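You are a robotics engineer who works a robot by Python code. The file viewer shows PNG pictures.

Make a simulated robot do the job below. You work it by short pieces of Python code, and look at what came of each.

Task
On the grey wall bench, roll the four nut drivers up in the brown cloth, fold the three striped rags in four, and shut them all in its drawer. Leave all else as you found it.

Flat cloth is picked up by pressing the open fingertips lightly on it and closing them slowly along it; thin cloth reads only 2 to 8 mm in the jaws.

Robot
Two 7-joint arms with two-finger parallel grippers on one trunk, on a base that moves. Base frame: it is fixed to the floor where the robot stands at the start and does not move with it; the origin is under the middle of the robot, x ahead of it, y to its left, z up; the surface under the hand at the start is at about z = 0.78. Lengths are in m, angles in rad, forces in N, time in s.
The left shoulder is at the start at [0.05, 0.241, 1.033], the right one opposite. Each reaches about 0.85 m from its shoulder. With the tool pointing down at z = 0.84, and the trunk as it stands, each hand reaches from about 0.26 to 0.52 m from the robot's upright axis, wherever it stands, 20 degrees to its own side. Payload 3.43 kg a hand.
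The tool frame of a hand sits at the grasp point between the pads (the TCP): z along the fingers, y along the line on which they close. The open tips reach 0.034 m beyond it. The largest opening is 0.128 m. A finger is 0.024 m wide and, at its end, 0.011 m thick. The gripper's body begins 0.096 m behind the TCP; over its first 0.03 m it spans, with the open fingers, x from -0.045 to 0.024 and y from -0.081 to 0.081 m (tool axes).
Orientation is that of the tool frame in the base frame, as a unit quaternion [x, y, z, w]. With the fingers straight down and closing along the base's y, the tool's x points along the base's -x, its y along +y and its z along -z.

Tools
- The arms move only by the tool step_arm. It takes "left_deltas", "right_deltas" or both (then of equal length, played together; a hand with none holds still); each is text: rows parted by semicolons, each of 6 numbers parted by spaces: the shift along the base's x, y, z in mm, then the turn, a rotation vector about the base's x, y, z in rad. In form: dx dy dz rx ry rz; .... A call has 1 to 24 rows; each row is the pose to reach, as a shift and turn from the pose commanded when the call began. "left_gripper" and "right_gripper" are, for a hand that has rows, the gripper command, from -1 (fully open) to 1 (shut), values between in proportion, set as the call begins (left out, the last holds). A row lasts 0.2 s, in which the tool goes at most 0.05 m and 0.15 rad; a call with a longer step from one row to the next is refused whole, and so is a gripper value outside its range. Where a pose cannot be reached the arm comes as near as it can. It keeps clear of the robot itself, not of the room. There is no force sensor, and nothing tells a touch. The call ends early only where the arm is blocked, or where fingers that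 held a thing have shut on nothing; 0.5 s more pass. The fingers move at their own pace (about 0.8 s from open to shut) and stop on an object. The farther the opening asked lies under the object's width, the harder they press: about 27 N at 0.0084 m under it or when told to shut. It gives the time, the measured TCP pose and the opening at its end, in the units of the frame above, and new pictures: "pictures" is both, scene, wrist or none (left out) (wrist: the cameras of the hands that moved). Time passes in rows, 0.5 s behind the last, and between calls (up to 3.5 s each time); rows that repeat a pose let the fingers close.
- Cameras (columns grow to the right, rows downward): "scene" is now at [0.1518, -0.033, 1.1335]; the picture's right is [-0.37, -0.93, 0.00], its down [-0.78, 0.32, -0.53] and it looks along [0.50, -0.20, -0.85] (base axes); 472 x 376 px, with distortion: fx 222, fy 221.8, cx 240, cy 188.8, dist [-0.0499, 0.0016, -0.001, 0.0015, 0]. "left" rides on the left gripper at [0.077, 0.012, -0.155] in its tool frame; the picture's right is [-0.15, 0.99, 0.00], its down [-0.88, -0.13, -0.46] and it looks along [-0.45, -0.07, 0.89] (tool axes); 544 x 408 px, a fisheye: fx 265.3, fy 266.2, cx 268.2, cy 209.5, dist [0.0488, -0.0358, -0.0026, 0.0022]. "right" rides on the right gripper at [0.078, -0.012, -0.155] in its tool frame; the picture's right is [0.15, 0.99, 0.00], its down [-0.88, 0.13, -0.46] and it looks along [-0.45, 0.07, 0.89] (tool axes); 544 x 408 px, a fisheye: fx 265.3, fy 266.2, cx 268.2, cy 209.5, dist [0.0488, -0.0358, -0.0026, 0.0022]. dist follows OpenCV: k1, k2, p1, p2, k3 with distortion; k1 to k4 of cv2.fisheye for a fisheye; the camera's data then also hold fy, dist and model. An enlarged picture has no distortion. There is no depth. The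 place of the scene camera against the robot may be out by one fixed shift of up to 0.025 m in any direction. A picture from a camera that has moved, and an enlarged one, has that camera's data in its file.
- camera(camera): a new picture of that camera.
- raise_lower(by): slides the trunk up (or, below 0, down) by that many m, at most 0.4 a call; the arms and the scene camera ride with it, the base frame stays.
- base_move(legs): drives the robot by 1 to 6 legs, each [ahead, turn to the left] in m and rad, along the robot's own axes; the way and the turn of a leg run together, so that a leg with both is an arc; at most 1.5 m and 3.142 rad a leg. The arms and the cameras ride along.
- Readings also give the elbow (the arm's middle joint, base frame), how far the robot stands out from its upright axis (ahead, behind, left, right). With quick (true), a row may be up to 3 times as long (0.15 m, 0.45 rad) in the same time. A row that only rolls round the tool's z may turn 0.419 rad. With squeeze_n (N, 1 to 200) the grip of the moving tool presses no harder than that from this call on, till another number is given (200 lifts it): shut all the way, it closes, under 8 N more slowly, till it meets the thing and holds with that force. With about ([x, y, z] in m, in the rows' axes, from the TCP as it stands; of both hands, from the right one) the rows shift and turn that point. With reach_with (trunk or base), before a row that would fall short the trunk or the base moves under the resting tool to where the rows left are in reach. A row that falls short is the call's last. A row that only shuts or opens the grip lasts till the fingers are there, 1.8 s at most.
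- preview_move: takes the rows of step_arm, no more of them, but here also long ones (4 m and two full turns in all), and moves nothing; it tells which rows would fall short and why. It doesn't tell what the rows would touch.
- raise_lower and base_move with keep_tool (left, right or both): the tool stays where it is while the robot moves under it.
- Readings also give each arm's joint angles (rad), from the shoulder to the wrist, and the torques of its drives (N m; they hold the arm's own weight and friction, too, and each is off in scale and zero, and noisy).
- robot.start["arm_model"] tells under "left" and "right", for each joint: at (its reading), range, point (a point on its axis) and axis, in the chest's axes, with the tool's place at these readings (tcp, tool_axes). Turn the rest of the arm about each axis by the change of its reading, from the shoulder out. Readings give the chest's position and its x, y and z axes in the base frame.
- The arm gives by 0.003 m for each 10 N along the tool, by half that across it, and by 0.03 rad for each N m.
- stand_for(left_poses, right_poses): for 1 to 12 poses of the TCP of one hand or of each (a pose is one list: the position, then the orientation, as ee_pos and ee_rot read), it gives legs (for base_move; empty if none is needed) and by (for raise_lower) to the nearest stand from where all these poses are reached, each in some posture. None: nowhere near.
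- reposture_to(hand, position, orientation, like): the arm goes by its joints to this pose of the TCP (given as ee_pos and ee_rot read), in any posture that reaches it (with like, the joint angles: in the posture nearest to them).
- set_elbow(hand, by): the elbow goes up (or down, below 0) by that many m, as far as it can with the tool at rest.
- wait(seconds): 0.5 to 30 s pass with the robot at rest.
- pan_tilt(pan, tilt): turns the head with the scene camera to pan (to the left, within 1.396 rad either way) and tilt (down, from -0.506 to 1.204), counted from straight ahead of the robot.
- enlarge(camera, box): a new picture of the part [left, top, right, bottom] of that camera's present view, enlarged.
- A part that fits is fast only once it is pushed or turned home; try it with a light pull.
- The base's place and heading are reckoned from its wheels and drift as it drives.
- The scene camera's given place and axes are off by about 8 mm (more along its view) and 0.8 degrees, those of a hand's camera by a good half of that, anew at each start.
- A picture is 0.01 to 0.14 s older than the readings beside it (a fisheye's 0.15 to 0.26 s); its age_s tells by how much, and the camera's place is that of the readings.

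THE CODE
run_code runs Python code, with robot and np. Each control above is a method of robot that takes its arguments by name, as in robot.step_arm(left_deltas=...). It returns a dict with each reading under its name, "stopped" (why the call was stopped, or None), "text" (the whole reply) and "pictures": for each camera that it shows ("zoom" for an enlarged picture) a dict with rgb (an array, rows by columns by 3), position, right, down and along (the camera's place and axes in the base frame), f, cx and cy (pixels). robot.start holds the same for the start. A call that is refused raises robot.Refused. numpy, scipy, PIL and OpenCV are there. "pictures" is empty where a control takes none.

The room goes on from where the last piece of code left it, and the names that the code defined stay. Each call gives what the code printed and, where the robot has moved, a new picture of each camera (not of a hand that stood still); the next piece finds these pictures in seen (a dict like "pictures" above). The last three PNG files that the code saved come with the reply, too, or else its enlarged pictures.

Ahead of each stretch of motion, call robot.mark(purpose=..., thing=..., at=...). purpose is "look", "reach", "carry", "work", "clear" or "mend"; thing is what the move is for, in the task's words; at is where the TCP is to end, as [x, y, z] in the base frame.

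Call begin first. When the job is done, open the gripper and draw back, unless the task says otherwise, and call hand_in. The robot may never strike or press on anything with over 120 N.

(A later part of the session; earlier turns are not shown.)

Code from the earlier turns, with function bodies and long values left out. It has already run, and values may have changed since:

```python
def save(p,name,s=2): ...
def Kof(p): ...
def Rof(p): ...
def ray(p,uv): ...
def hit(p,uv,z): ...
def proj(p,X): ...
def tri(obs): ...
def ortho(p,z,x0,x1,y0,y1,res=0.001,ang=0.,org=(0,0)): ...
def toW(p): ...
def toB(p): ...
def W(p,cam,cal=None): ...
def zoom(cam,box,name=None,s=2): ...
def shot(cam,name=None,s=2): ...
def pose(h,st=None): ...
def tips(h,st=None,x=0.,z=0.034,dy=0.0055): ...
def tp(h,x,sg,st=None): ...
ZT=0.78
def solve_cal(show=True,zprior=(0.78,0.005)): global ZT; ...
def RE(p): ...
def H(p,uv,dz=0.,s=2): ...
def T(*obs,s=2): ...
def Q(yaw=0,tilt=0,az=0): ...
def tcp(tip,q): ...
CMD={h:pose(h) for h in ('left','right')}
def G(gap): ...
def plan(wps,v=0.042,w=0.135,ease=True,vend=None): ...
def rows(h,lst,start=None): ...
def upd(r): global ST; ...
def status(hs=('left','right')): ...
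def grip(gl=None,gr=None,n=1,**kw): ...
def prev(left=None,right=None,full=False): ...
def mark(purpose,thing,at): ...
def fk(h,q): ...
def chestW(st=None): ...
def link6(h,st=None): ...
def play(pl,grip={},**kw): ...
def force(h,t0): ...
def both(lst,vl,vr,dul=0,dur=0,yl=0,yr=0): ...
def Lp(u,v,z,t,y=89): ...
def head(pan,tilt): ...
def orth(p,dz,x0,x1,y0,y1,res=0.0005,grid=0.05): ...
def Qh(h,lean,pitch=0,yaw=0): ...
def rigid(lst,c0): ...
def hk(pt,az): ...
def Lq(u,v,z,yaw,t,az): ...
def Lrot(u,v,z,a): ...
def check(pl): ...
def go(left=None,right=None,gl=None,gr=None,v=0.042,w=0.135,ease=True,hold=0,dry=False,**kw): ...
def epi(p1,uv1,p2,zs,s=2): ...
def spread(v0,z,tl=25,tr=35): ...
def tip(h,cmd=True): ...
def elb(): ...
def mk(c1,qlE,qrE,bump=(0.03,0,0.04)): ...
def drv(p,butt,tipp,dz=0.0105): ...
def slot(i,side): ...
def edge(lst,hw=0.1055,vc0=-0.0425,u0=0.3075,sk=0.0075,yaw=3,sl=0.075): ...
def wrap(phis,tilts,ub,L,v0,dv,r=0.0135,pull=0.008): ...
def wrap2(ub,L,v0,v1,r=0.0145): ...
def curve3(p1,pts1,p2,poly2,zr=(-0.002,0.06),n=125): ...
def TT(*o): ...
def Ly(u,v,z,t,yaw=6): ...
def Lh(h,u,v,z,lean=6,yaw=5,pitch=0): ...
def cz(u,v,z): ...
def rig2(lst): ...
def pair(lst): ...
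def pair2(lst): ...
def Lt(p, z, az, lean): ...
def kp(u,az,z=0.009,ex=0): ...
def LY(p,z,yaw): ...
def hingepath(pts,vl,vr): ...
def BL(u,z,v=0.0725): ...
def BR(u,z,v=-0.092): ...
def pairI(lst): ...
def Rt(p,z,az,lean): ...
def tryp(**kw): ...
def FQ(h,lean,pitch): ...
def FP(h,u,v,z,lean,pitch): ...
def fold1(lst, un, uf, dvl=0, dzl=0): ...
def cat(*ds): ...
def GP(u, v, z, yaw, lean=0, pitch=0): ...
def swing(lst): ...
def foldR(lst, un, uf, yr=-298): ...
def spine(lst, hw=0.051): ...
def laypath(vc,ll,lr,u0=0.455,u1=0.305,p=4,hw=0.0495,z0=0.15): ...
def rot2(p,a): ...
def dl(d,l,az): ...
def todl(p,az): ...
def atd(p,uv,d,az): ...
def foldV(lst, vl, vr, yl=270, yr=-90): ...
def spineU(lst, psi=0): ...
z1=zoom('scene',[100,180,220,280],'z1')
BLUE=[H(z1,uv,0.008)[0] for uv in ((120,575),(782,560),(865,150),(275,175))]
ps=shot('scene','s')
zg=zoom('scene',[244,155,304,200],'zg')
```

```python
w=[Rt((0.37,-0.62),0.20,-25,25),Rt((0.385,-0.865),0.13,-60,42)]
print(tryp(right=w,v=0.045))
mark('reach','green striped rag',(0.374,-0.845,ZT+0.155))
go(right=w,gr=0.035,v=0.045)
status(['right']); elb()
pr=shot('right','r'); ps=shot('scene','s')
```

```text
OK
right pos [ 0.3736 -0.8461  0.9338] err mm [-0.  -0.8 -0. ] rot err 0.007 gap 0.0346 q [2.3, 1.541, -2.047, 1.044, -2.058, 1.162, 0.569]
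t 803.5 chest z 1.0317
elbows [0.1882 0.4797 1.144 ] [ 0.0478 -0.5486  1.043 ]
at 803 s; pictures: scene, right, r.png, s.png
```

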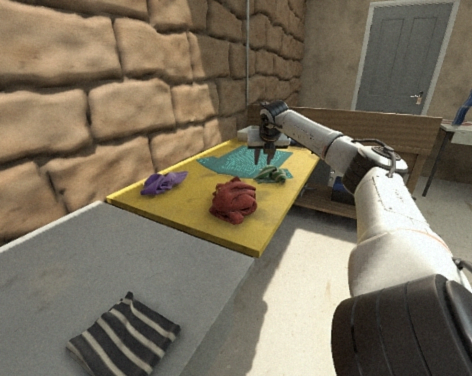

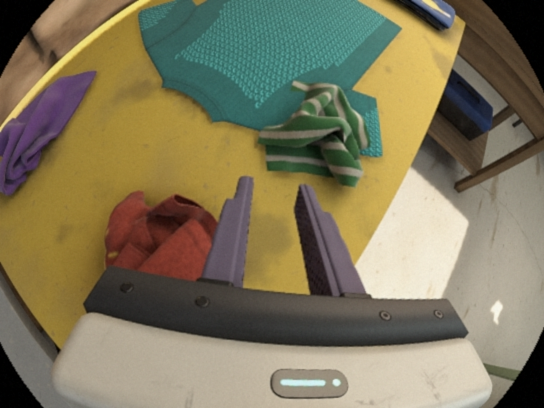

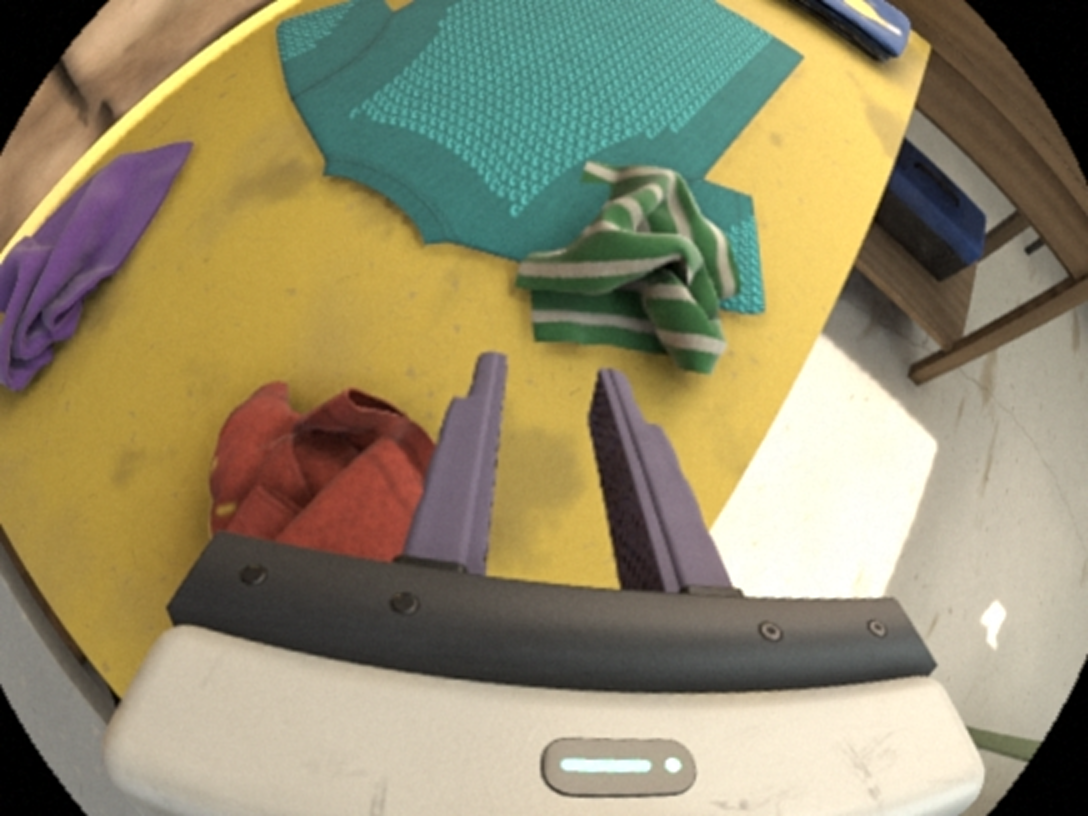

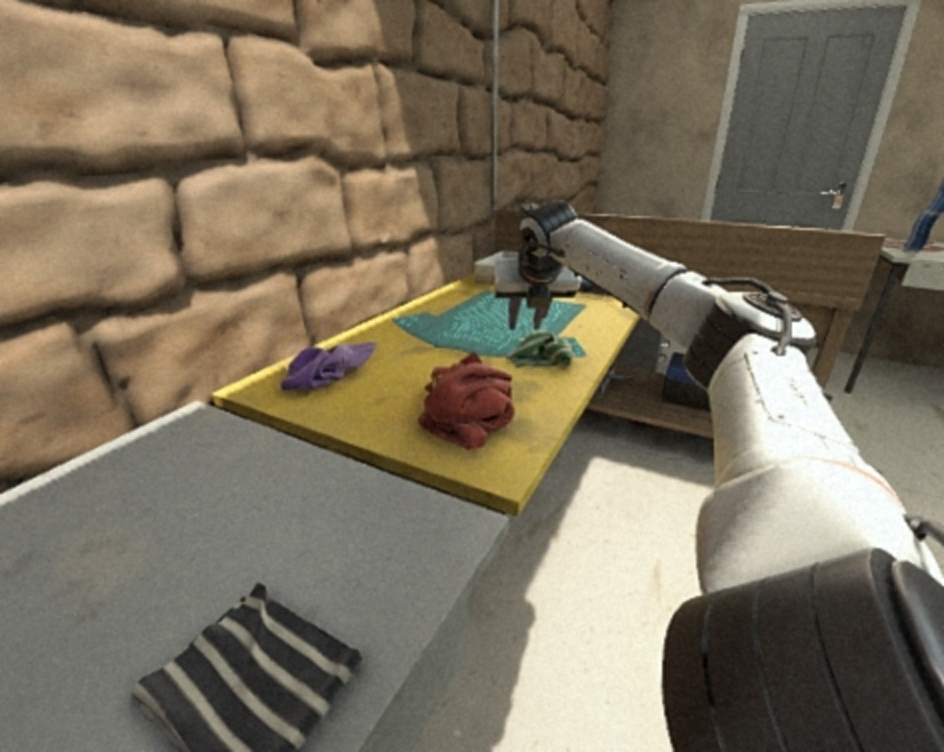

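```python
zr1=zoom('right',[235,70,395,200],'zr'); pr1=pr
print(TT((zg,(222,478)),(pr,(535,340))),TT((zg,(776,382)),(pr,(764,312))),TT((zg,(680,237)),(pr,(751,197))))
zf=zoom('scene',[244,135,304,180],'zf')
```

```text
(array([ 0.4267, -0.9281,  0.0091]), array([2.4, 2.4])) (array([ 0.3082, -1.0548,  0.0121]), array([1.6, 1.6])) (array([ 0.3642, -1.145 ,  0.0155]), array([0.7, 0.7]))
at 803 s; pictures: zr.png, zf.png
```

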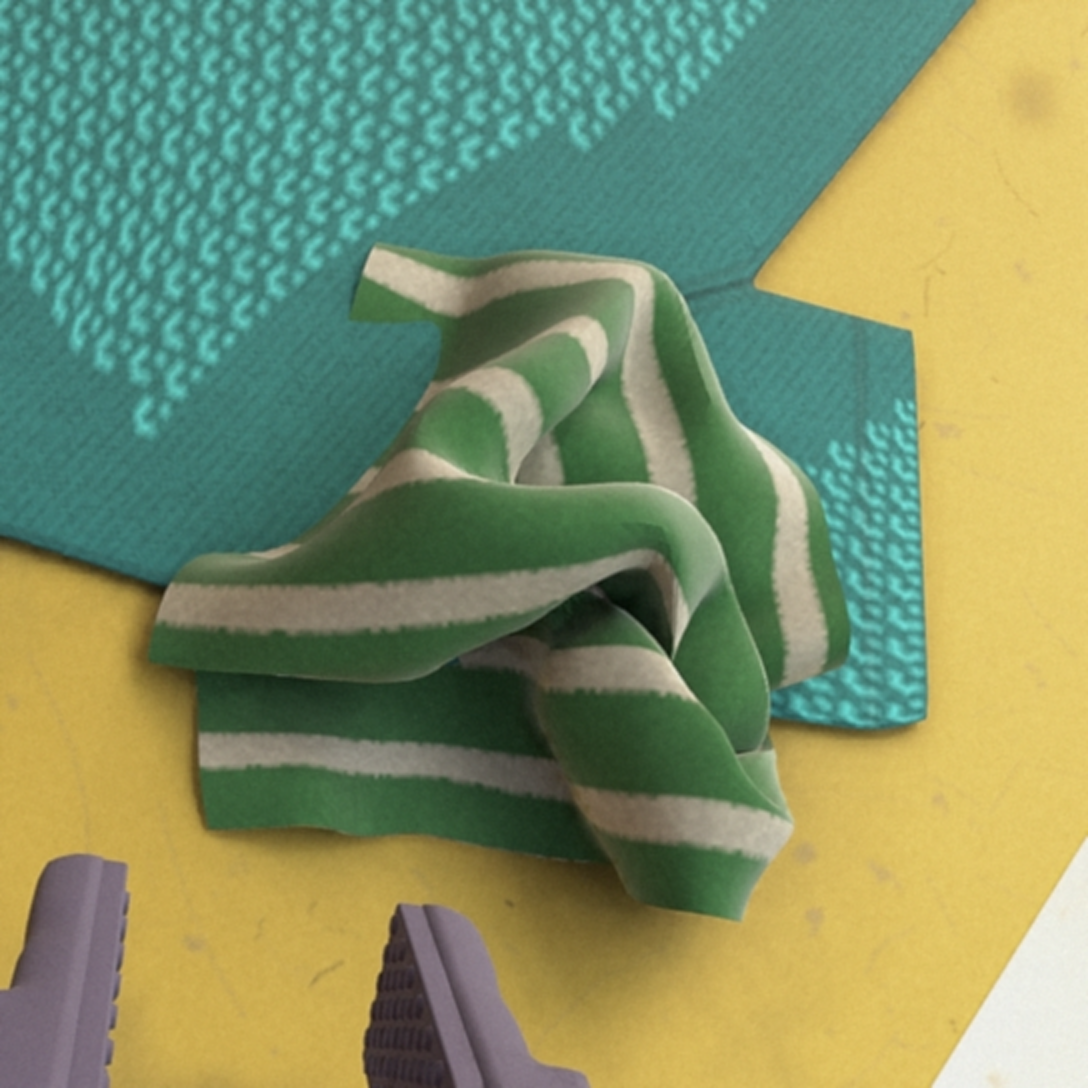

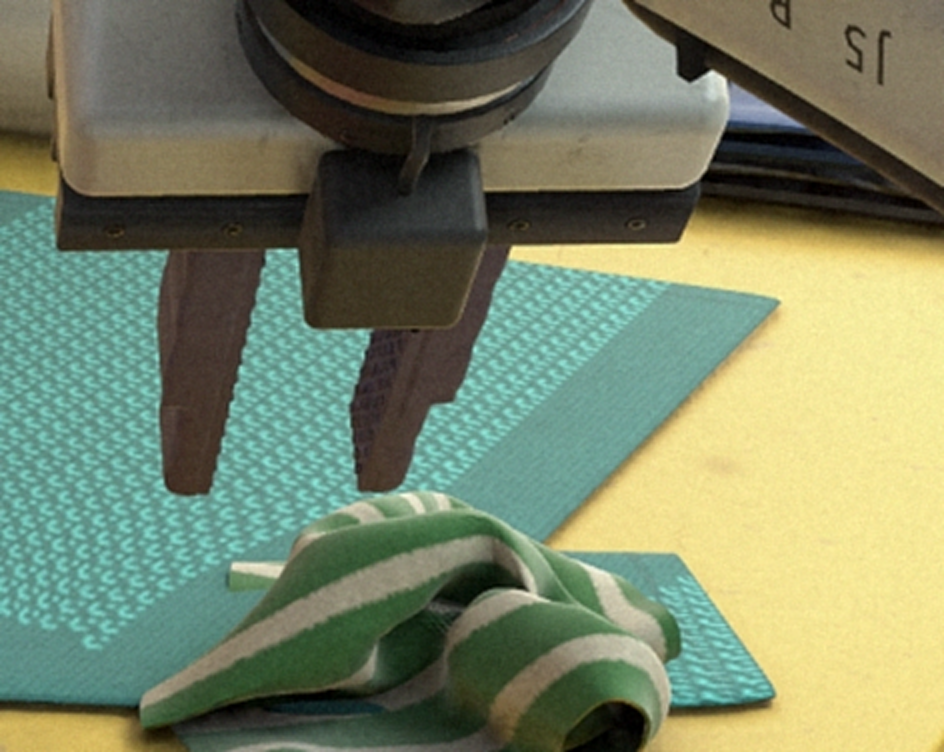

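```python
c=H(zr1,(208,828),0.010)[0]; h2=H(zr1,(590,860),0.010)[0]; e1=H(zr1,(197,680),0.010)[0]
print(c,h2,e1,np.degrees(np.arctan2(*(h2-c)[1::-1])),np.degrees(np.arctan2(*(e1-c)[1::-1])))
q=CMD['right'][1].as_matrix(); t=tip('right')
for s in (1,-1):
    p=t+s*q[:,1]*(0.0173+0.004)-q[:,0]*0.011
    print(np.round(p,4),p[2]-ZT,H(zf,(188,493),p[2]-ZT),H(zf,(380,491),p[2]-ZT))
w=[Rt((0.405,-0.925),0.052,-60,43)]
print(tryp(right=w,v=0.025))
```

```text
[ 0.4228 -0.9271  0.7886] [ 0.3504 -0.9756  0.7886] [ 0.4463 -0.9547  0.7886] -146.18160000032407 -49.57979889416211
[ 0.3625 -0.8686  0.9012] 0.12263956333005255 [[ 0.4115 -0.857   0.9012]] [[ 0.3705 -0.8788  0.9012]]
[ 0.3994 -0.8473  0.9012] 0.12263956333005255 [[ 0.4115 -0.857   0.9012]] [[ 0.3705 -0.8788  0.9012]]
OK
at 803 s; pictures: scene
```

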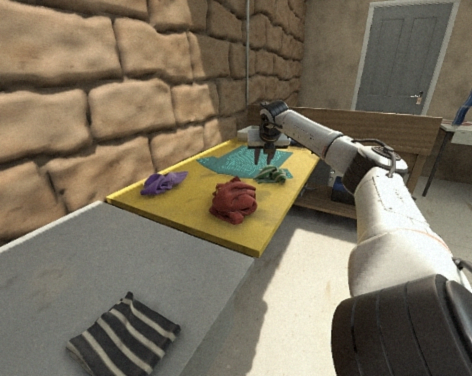

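```python
w=[Rt((0.408,-0.925),0.045,-57,43)]
print(tryp(right=w,v=0.025))
go(right=w,v=0.025)
status(['right']); elb()
pr2=shot('right','r'); zr2=zoom('right',[200,40,440,240],'zr'); zg2=zoom('scene',[234,145,304,200],'zg')
```

```text
OK
right pos [ 0.3955 -0.9058  0.8484] err mm [ 0.1 -0.3 -0. ] rot err 0.005 gap 0.0346 q [1.756, 1.272, -2.087, 0.429, -1.361, 0.742, 0.185]
t 805.1 chest z 1.0317
elbows [0.1882 0.4797 1.144 ] [ 0.1292 -0.5307  1.042 ]
at 805 s; pictures: scene, right, r.png, zr.png, zg.png
```

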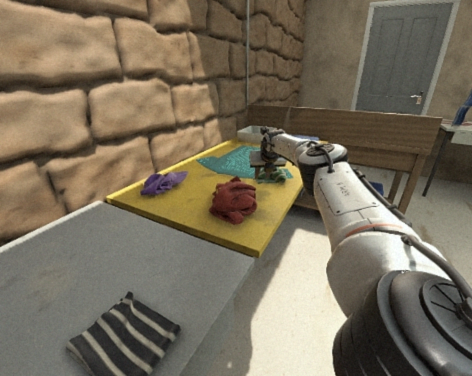

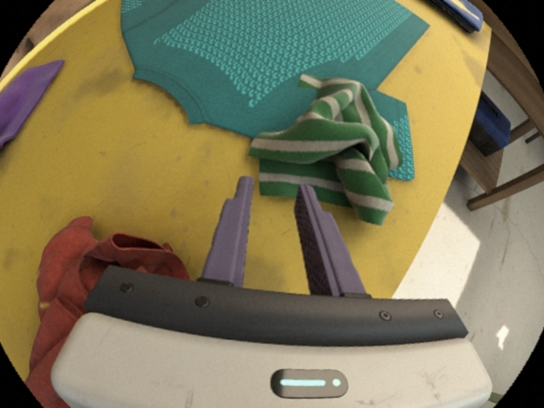

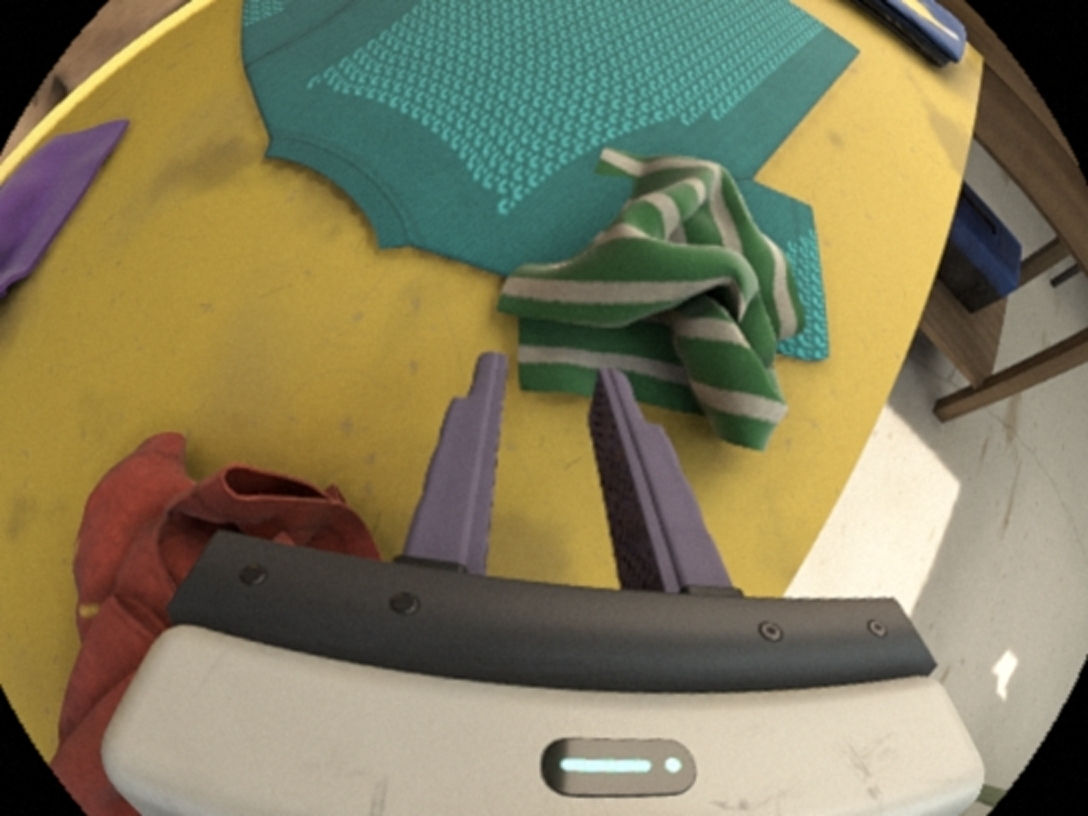

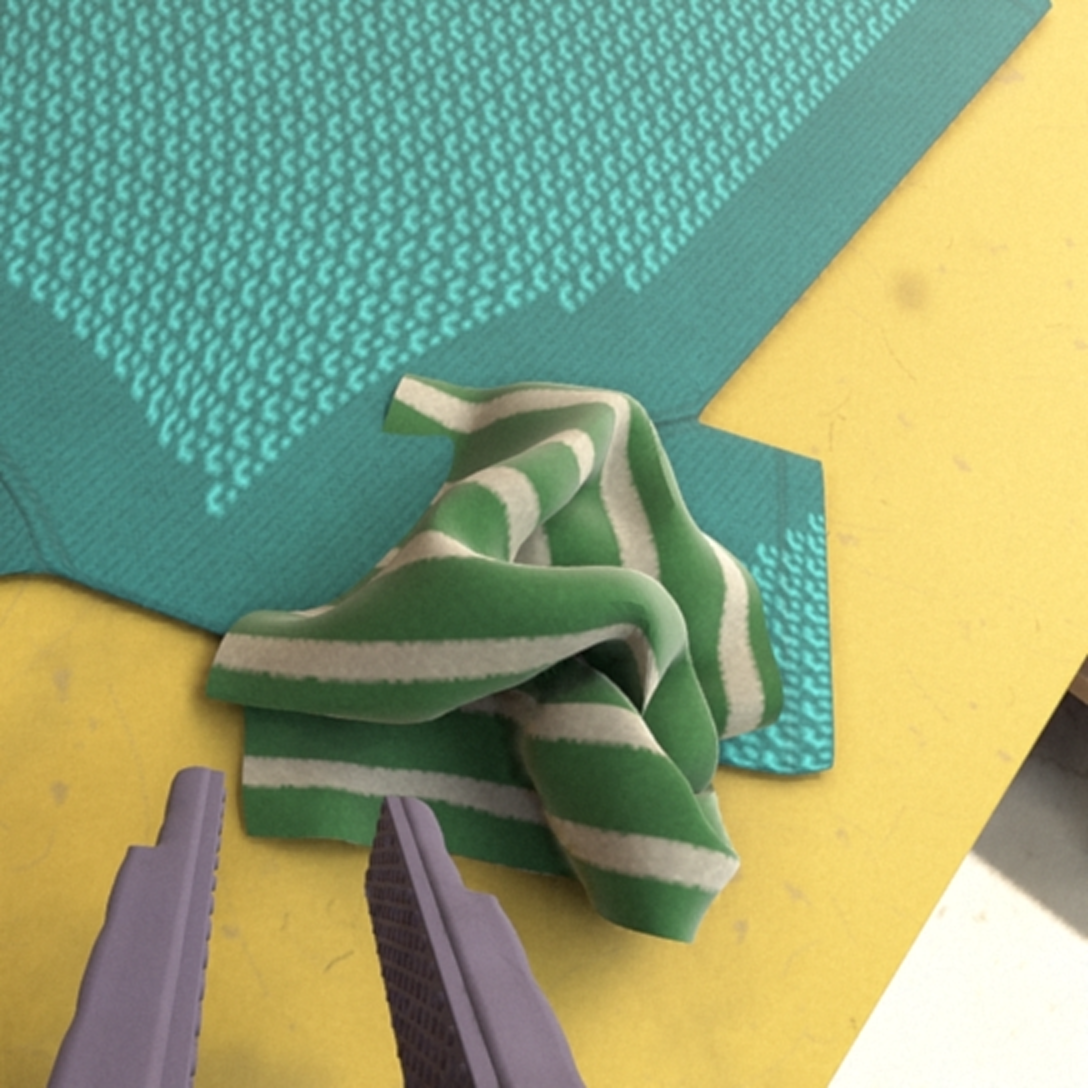

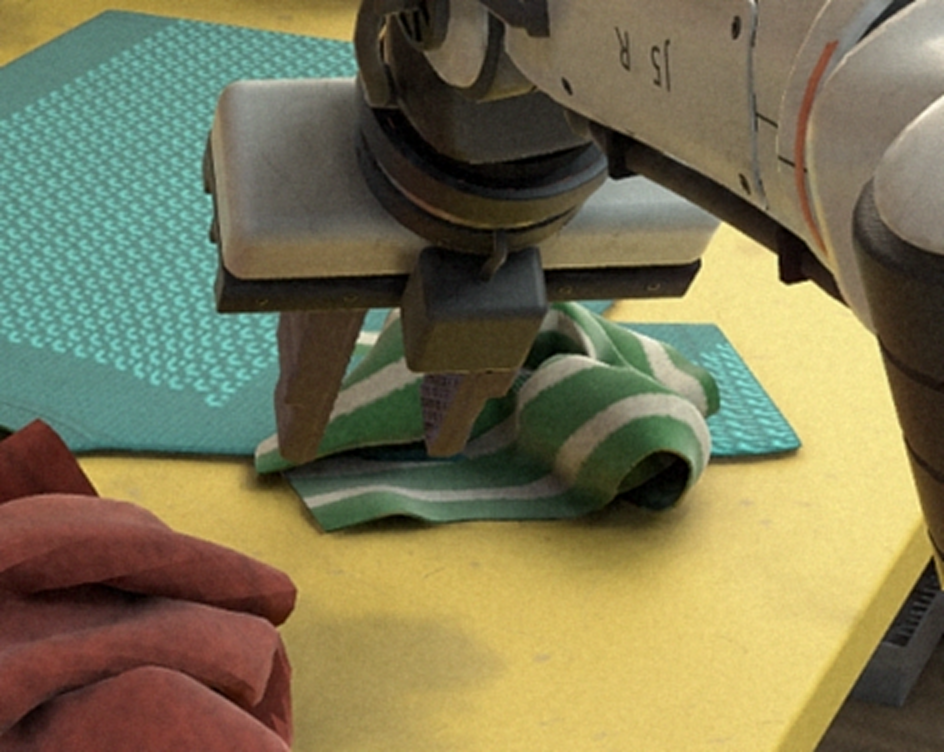

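```python
for nm,a,b in (('corner',(208,828),(247,834)),('spot',(805,853),(741,869)),('spot2',(815,917),(738,928)),('spot3',(940,799),(846,828)),('spot4',(945,431),(846,537)),('sleeve',(926,719),(832,768)),('scr',(330,972),(335,961)),('sp5',(195,944),(213,928)),('tipB',(150,660),(207,695))):
    print(nm,TT((zr1,a),(zr2,b)))
print(TT((pr1,(326,175)),(pr2,(267,155))),TT((pr1,(192,143)),(pr2,(128,121))),TT((pr1,(425,243)),(pr2,(380,247))))
q=CMD['right'][1].as_matrix(); t=tip('right')
for s,uv in ((1,(442,456)),(-1,(297,460))):
    p=t+s*q[:,1]*(0.0173+0.004)-q[:,0]*0.011
    print(np.round(p,4),round(p[2]-ZT,4),H(zg2,uv,p[2]-ZT))
for z in (0,0.005,0.01): print(z,H(zg2,(325,532),z),H(zr2,(247,834),z))
```

```text
corner (array([ 0.4247, -0.9319, -0.0018]), array([0.1, 0.1]))
spot (array([ 0.3109, -1.0119,  0.0079]), array([1., 1.]))
spot2 (array([ 0.2994, -1.0033, -0.0005]), array([0.4, 0.4]))
spot3 (array([ 0.2907, -1.0482,  0.0032]), array([0.7, 0.7]))
spot4 (array([ 0.3405, -1.1398,  0.0029]), array([0.1, 0.1]))
sleeve (array([ 0.3043, -1.0619,  0.0051]), array([0.2, 0.2]))
scr (array([ 0.3828, -0.9181,  0.0055]), array([0.7, 0.7]))
sp5 (array([ 0.4107, -0.9025,  0.0126]), array([2.1, 2.1]))
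tipB (array([ 0.4598, -0.9559,  0.0014]), array([0.2, 0.2]))
(array([ 0.6412, -0.9457,  0.003 ]), array([0.6, 0.6])) (array([ 0.7898, -0.9032,  0.0014]), array([0.1, 0.1])) (array([ 0.5345, -0.9451, -0.0011]), array([0.2, 0.2]))
[ 0.3858 -0.9299  0.8161] 0.0375 [[ 0.3949 -0.9391  0.8161]]
[ 0.4215 -0.9067  0.8161] 0.0375 [[ 0.4344 -0.916   0.8161]]
0 [[ 0.436  -0.9452  0.7786]] [[ 0.4243 -0.9314  0.7786]]
0.005 [[ 0.432  -0.9353  0.7836]] [[ 0.4235 -0.9299  0.7836]]
0.01 [[ 0.428  -0.9254  0.7886]] [[ 0.4228 -0.9283  0.7886]]
at 805 s; pictures: none, as the robot has not moved
```

```python
print(TT((pr1,(350,390)),(pr2,(228,466))),TT((pr1,(283,383)),(pr2,(178,434))))
for z in (0.03,0.05,0.07): print(z,[np.round(H(pr2,uv,z)[0][:2],3) for uv in ((335,490),(378,555))],[np.round(H(zg2,uv,z)[0][:2],3) for uv in ((296,585),(150,510))])
pc=np.array([0.424,-0.931])+rot2((0.021,0),-146)+rot2((0.018,0),-56);print(pc)
for t in (44,46,48,50,53):
    print(t,tryp(right=[Rt(tuple(pc),0.025,-56,t),Rt(tuple(pc),0.009,-56,t)],v=0.02)[:120])
```

```text
(array([ 0.4726, -0.8233,  0.07  ]), array([0.5, 0.5])) (array([ 0.5328, -0.8044,  0.0151]), array([0.2, 0.2]))
0.03 [array([ 0.45 , -0.841]), array([ 0.419, -0.833])] [array([ 0.405, -0.848]), array([ 0.466, -0.877])]
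0.05 [array([ 0.444, -0.842]), array([ 0.416, -0.836])] [array([ 0.39 , -0.811]), array([ 0.447, -0.837])]
0.07 [array([ 0.438, -0.844]), array([ 0.413, -0.838])] [array([ 0.374, -0.773]), array([ 0.429, -0.798])]
[ 0.4167 -0.9577]
44 right hand would fall short: row 2, 3, 4 (row 2: the arm is stretched; short by 0.021 m and 0.017 rad; no clear posture 
46 right hand would fall short: row 2, 3, 4 (row 2: the arm is stretched; short by 0.019 m and 0.017 rad; no clear posture 
48 right hand would fall short: row 2, 3, 4 (row 2: the arm is stretched; short by 0.017 m and 0.035 rad; no clear posture 
50 right hand would fall short: row 2, 3, 4 (row 2: the arm is stretched; short by 0.013 m and 0.035 rad; no clear posture 
53 OK
at 805 s; pictures: scene
```

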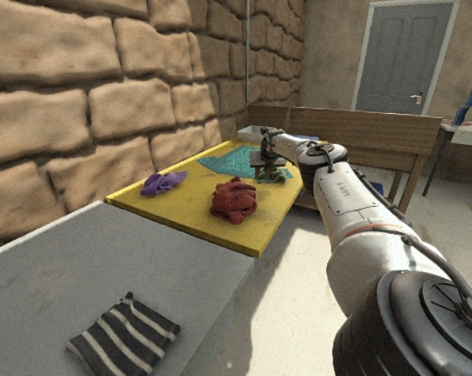

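```python
pc=np.array([0.424,-0.931])+rot2((0.021,0),-146)+rot2((0.016,0),-56)
w=[Rt(tuple(pc-rot2((0.008,0),-56)),0.028,-55,52),Rt(tuple(pc),0.015,-55,54)]
print(tryp(right=w,v=0.015))
go(right=w,gr=0.032,v=[0.015,0.008])
status(['right'])
go(right=[Rt(tuple(pc),0.0115,-55,54)],v=0.004)
status(['right'])
zr2=zoom('right',[200,90,380,270],'zr'); zg2=zoom('scene',[234,145,304,200],'zg')
```

```text
OK
right pos [ 0.3993 -0.9344  0.8131] err mm [-0.4 -0.9 -0.5] rot err 0.002 gap 0.0317 q [1.436, 1.262, -1.979, 0.365, -1.108, 0.408, 0.038]
t 806.7 chest z 1.0317
right pos [ 0.3998 -0.9341  0.8111] err mm [-0.  -0.6  1. ] rot err 0.002 gap 0.0317 q [1.419, 1.255, -1.969, 0.354, -1.091, 0.403, 0.028]
t 807.3 chest z 1.0317
at 807 s; pictures: scene, right, zr.png, zg.png
```

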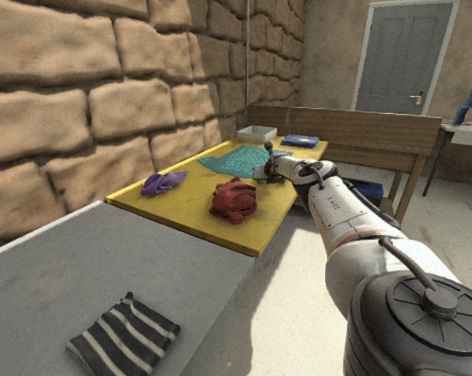

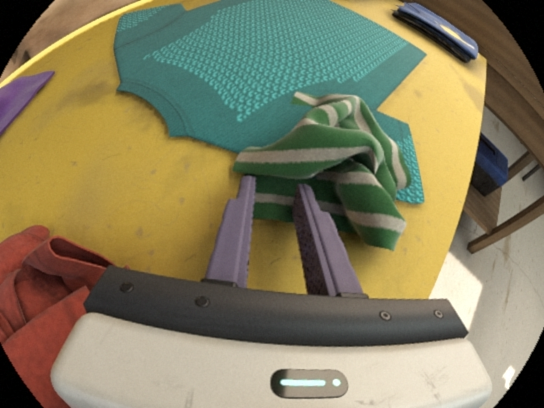

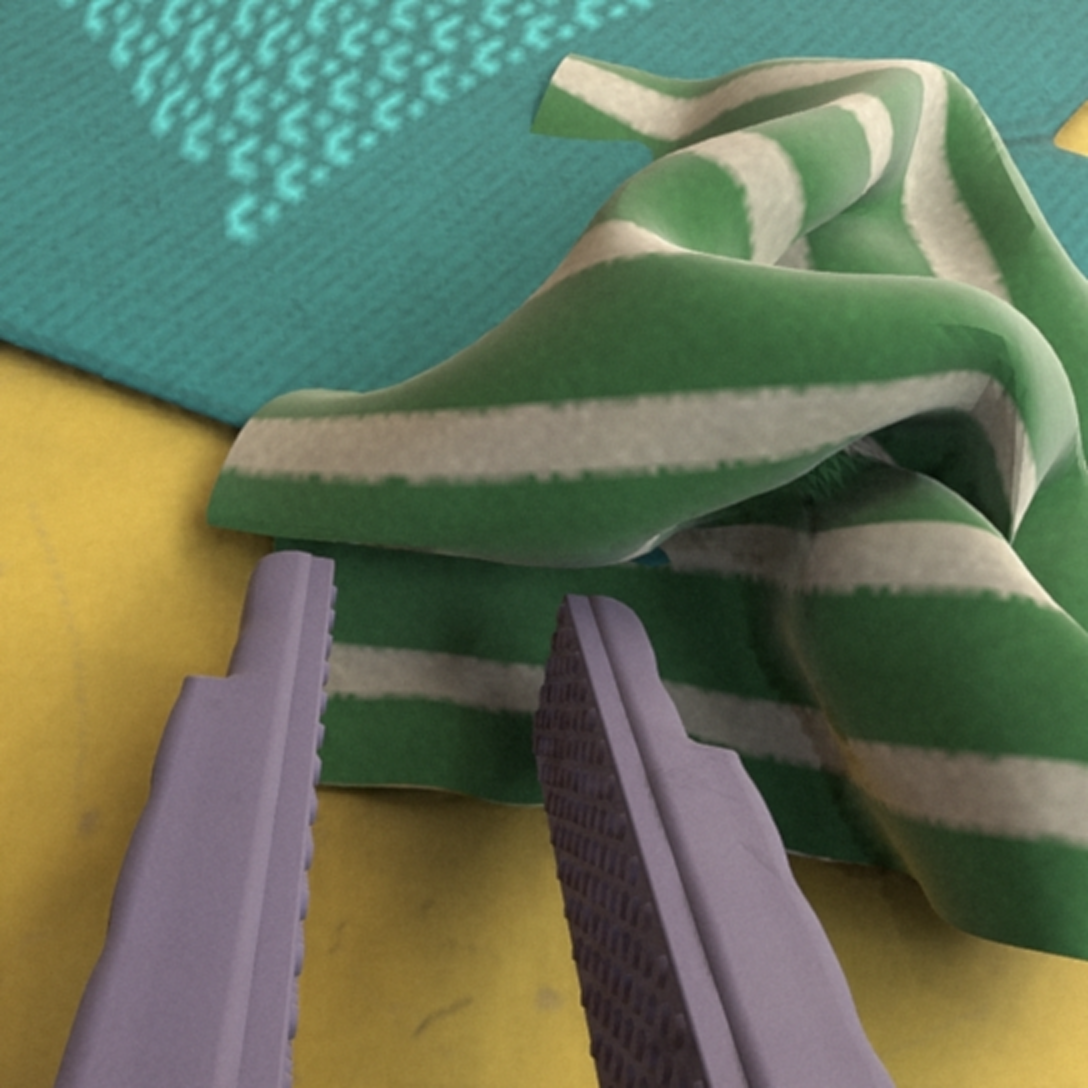

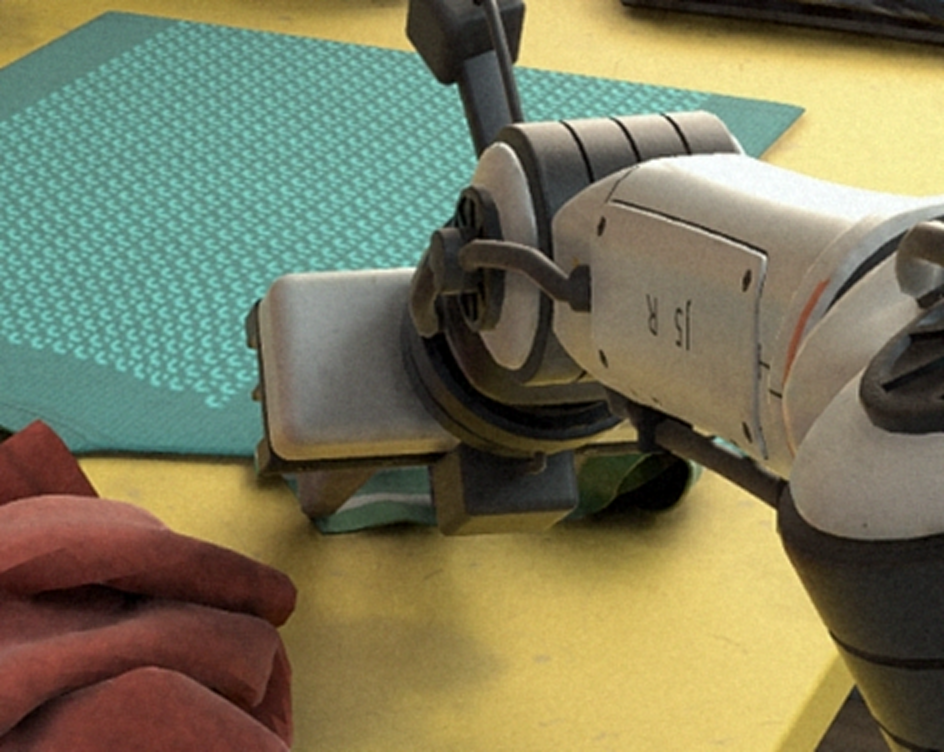

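```python
mark('work','green striped rag',(0.40,-0.934,ZT+0.032))
go(right=[Rt(tuple(pc),0.0104,-55,54)],v=0.004,gr=0,squeeze_n=12,hold=6)
status(['right'])
zr2=zoom('right',[200,90,380,270],'zr')
```

```text
right pos [ 0.3998 -0.9348  0.811 ] err mm [ 0.1 -1.3  2. ] rot err 0.005 gap 0.0022 q [1.401, 1.246, -1.951, 0.332, -1.07, 0.407, 0.005]
t 809.1 chest z 1.0317
at 809 s; pictures: scene, right, zr.png
```

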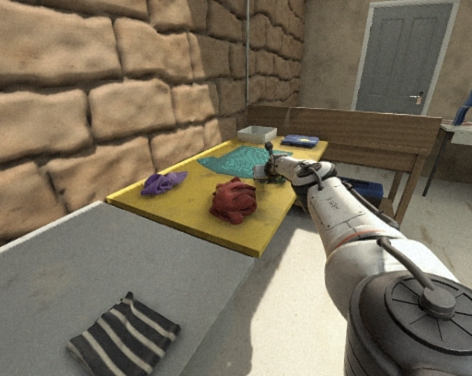

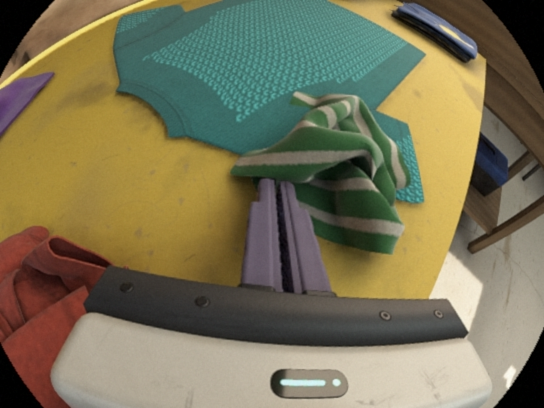

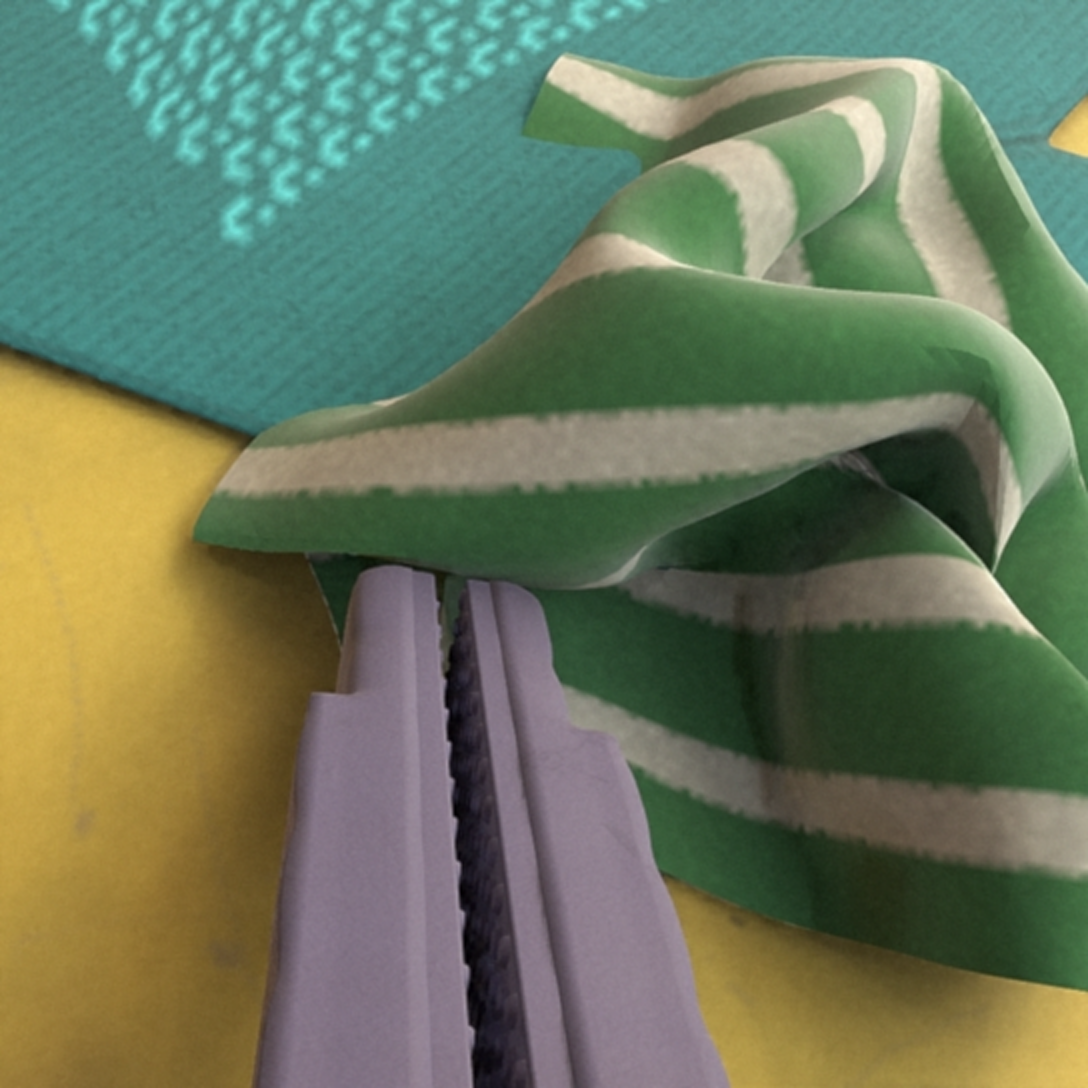

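```python
w=[Rt((0.41,-0.952),0.04,-55,55),Rt((0.395,-0.955),0.20,-58,68),Rt((0.385,-0.945),0.36,-60,78),Rt((0.38,-0.91),0.50,-58,80)]
print(tryp(right=w,v=0.03))
mark('carry','green striped rag',(0.36,-0.88,ZT+0.505))
go(right=w[:2],gr=0,squeeze_n=200,v=[0.01,0.022])
status(['right'])
ps=shot('scene','s'); zg2=zoom('scene',[214,100,334,210],'zg')
```

```text
OK
right pos [ 0.3782 -0.9285  0.9915] err mm [-0.1 -0.2  0.2] rot err 0.004 gap 0.0022 q [2.07, 1.587, -1.861, 0.951, -2.276, 0.658, 0.623]
t 811.8 chest z 1.0317
at 812 s; pictures: scene, right, s.png, zg.png
```

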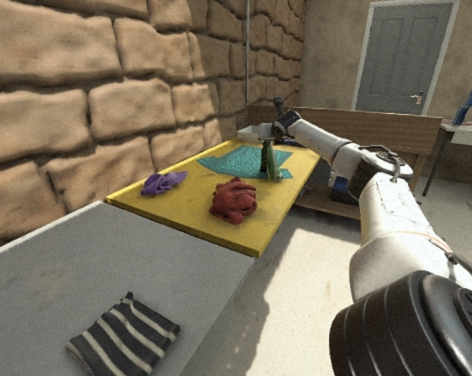

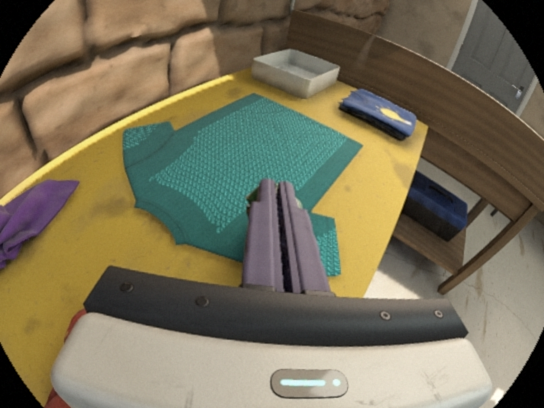

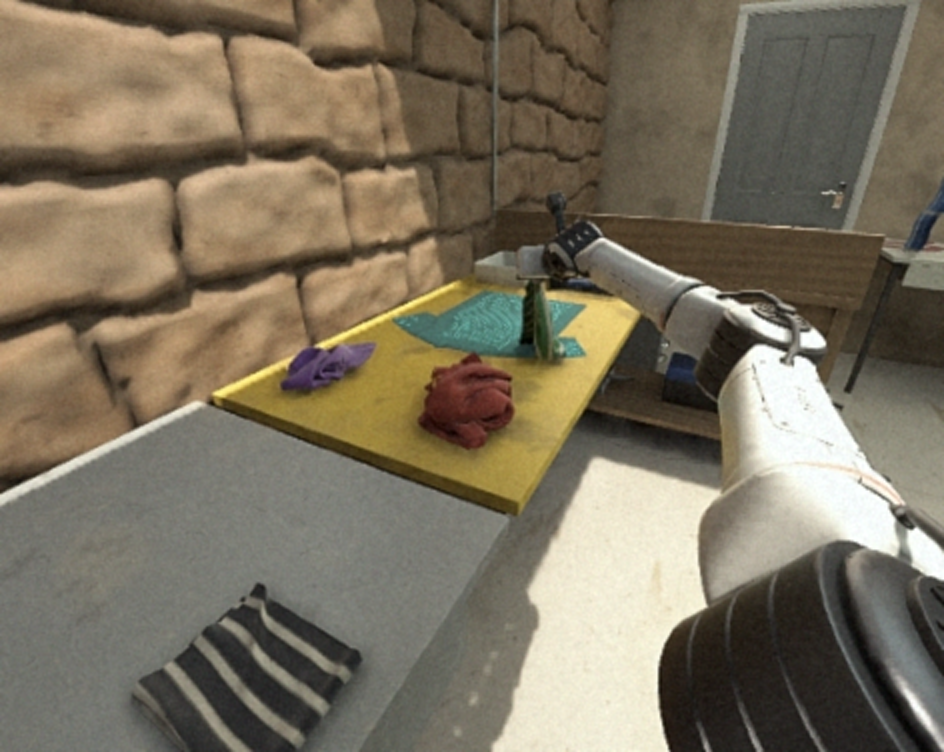

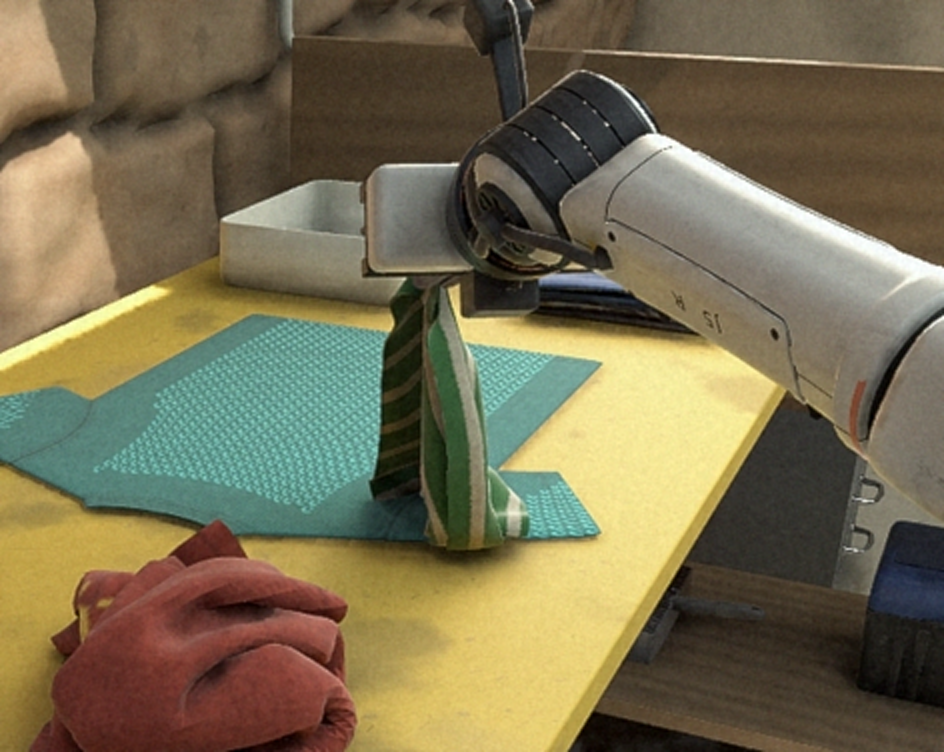

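```python
w=[Rt((0.385,-0.945),0.36,-60,78),Rt((0.39,-0.89),0.49,-56,80),Rt((0.48,-0.60),0.49,-30,74),Rt((0.55,-0.30),0.45,8,64),Rt((0.54,-0.05),0.41,40,55)]
print(tryp(right=w,v=0.07,w=0.2))
mark('carry','green striped rag',(0.52,-0.068,ZT+0.43))
go(right=w,v=[0.03,0.03,0.04,0.04,0.03])
head(0,0.55)
status(); elb()
ps=shot('scene','s'); pl=shot('left','l')
```

```text
OK
left pos [0.4432 0.1505 1.0065] err mm [0.1 0.7 0.1] rot err 0.004 gap 0.0198 q [2.173, 0.929, -1.688, 2.056, -1.442, 1.23, 0.66]
right pos [ 0.5183 -0.0686  1.2074] err mm [-0.3 -0.7 -0.7] rot err 0.004 gap 0.0022 q [2.185, 0.641, -1.405, 1.524, -1.37, 1.182, 0.351]
t 822.1 chest z 1.0317
elbows [0.1882 0.4797 1.144 ] [ 0.232  -0.4085  1.184 ]
at 823 s; pictures: scene, right, s.png, l.png
```

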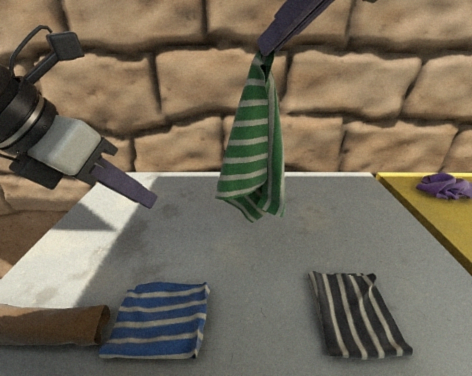

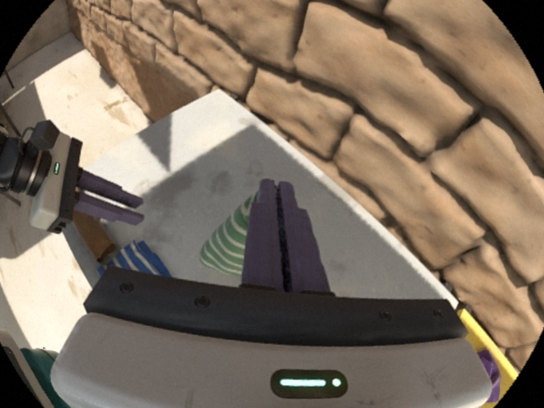

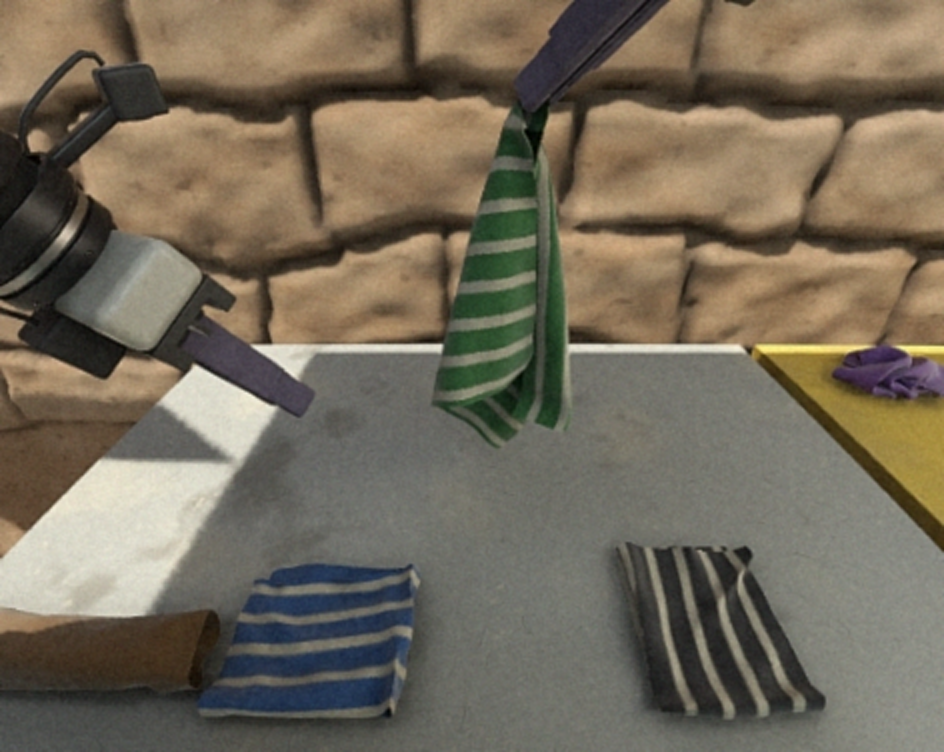

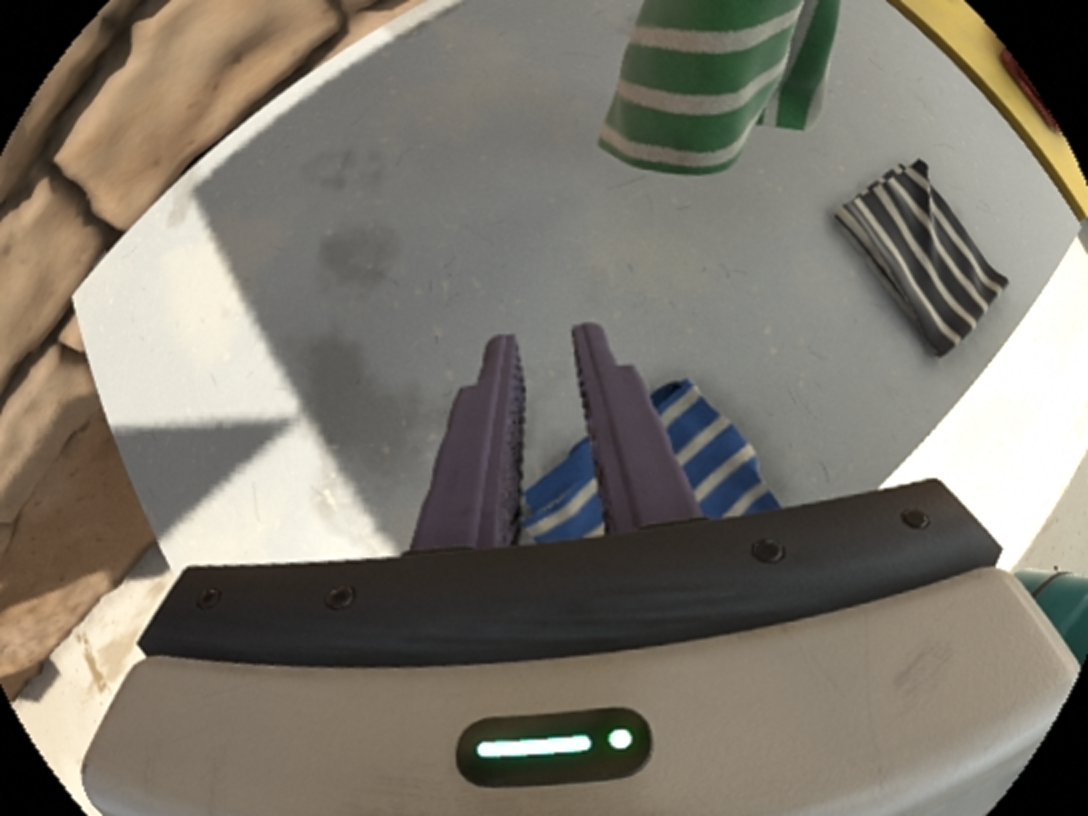

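```python
z1=zoom('scene',[205,35,315,135],'z1'); z2=zoom('scene',[205,140,315,235],'z2'); zl=zoom('left',[285,0,435,110],'zl')
```

```text
at 826 s; pictures: z1.png, z2.png, zl.png
```

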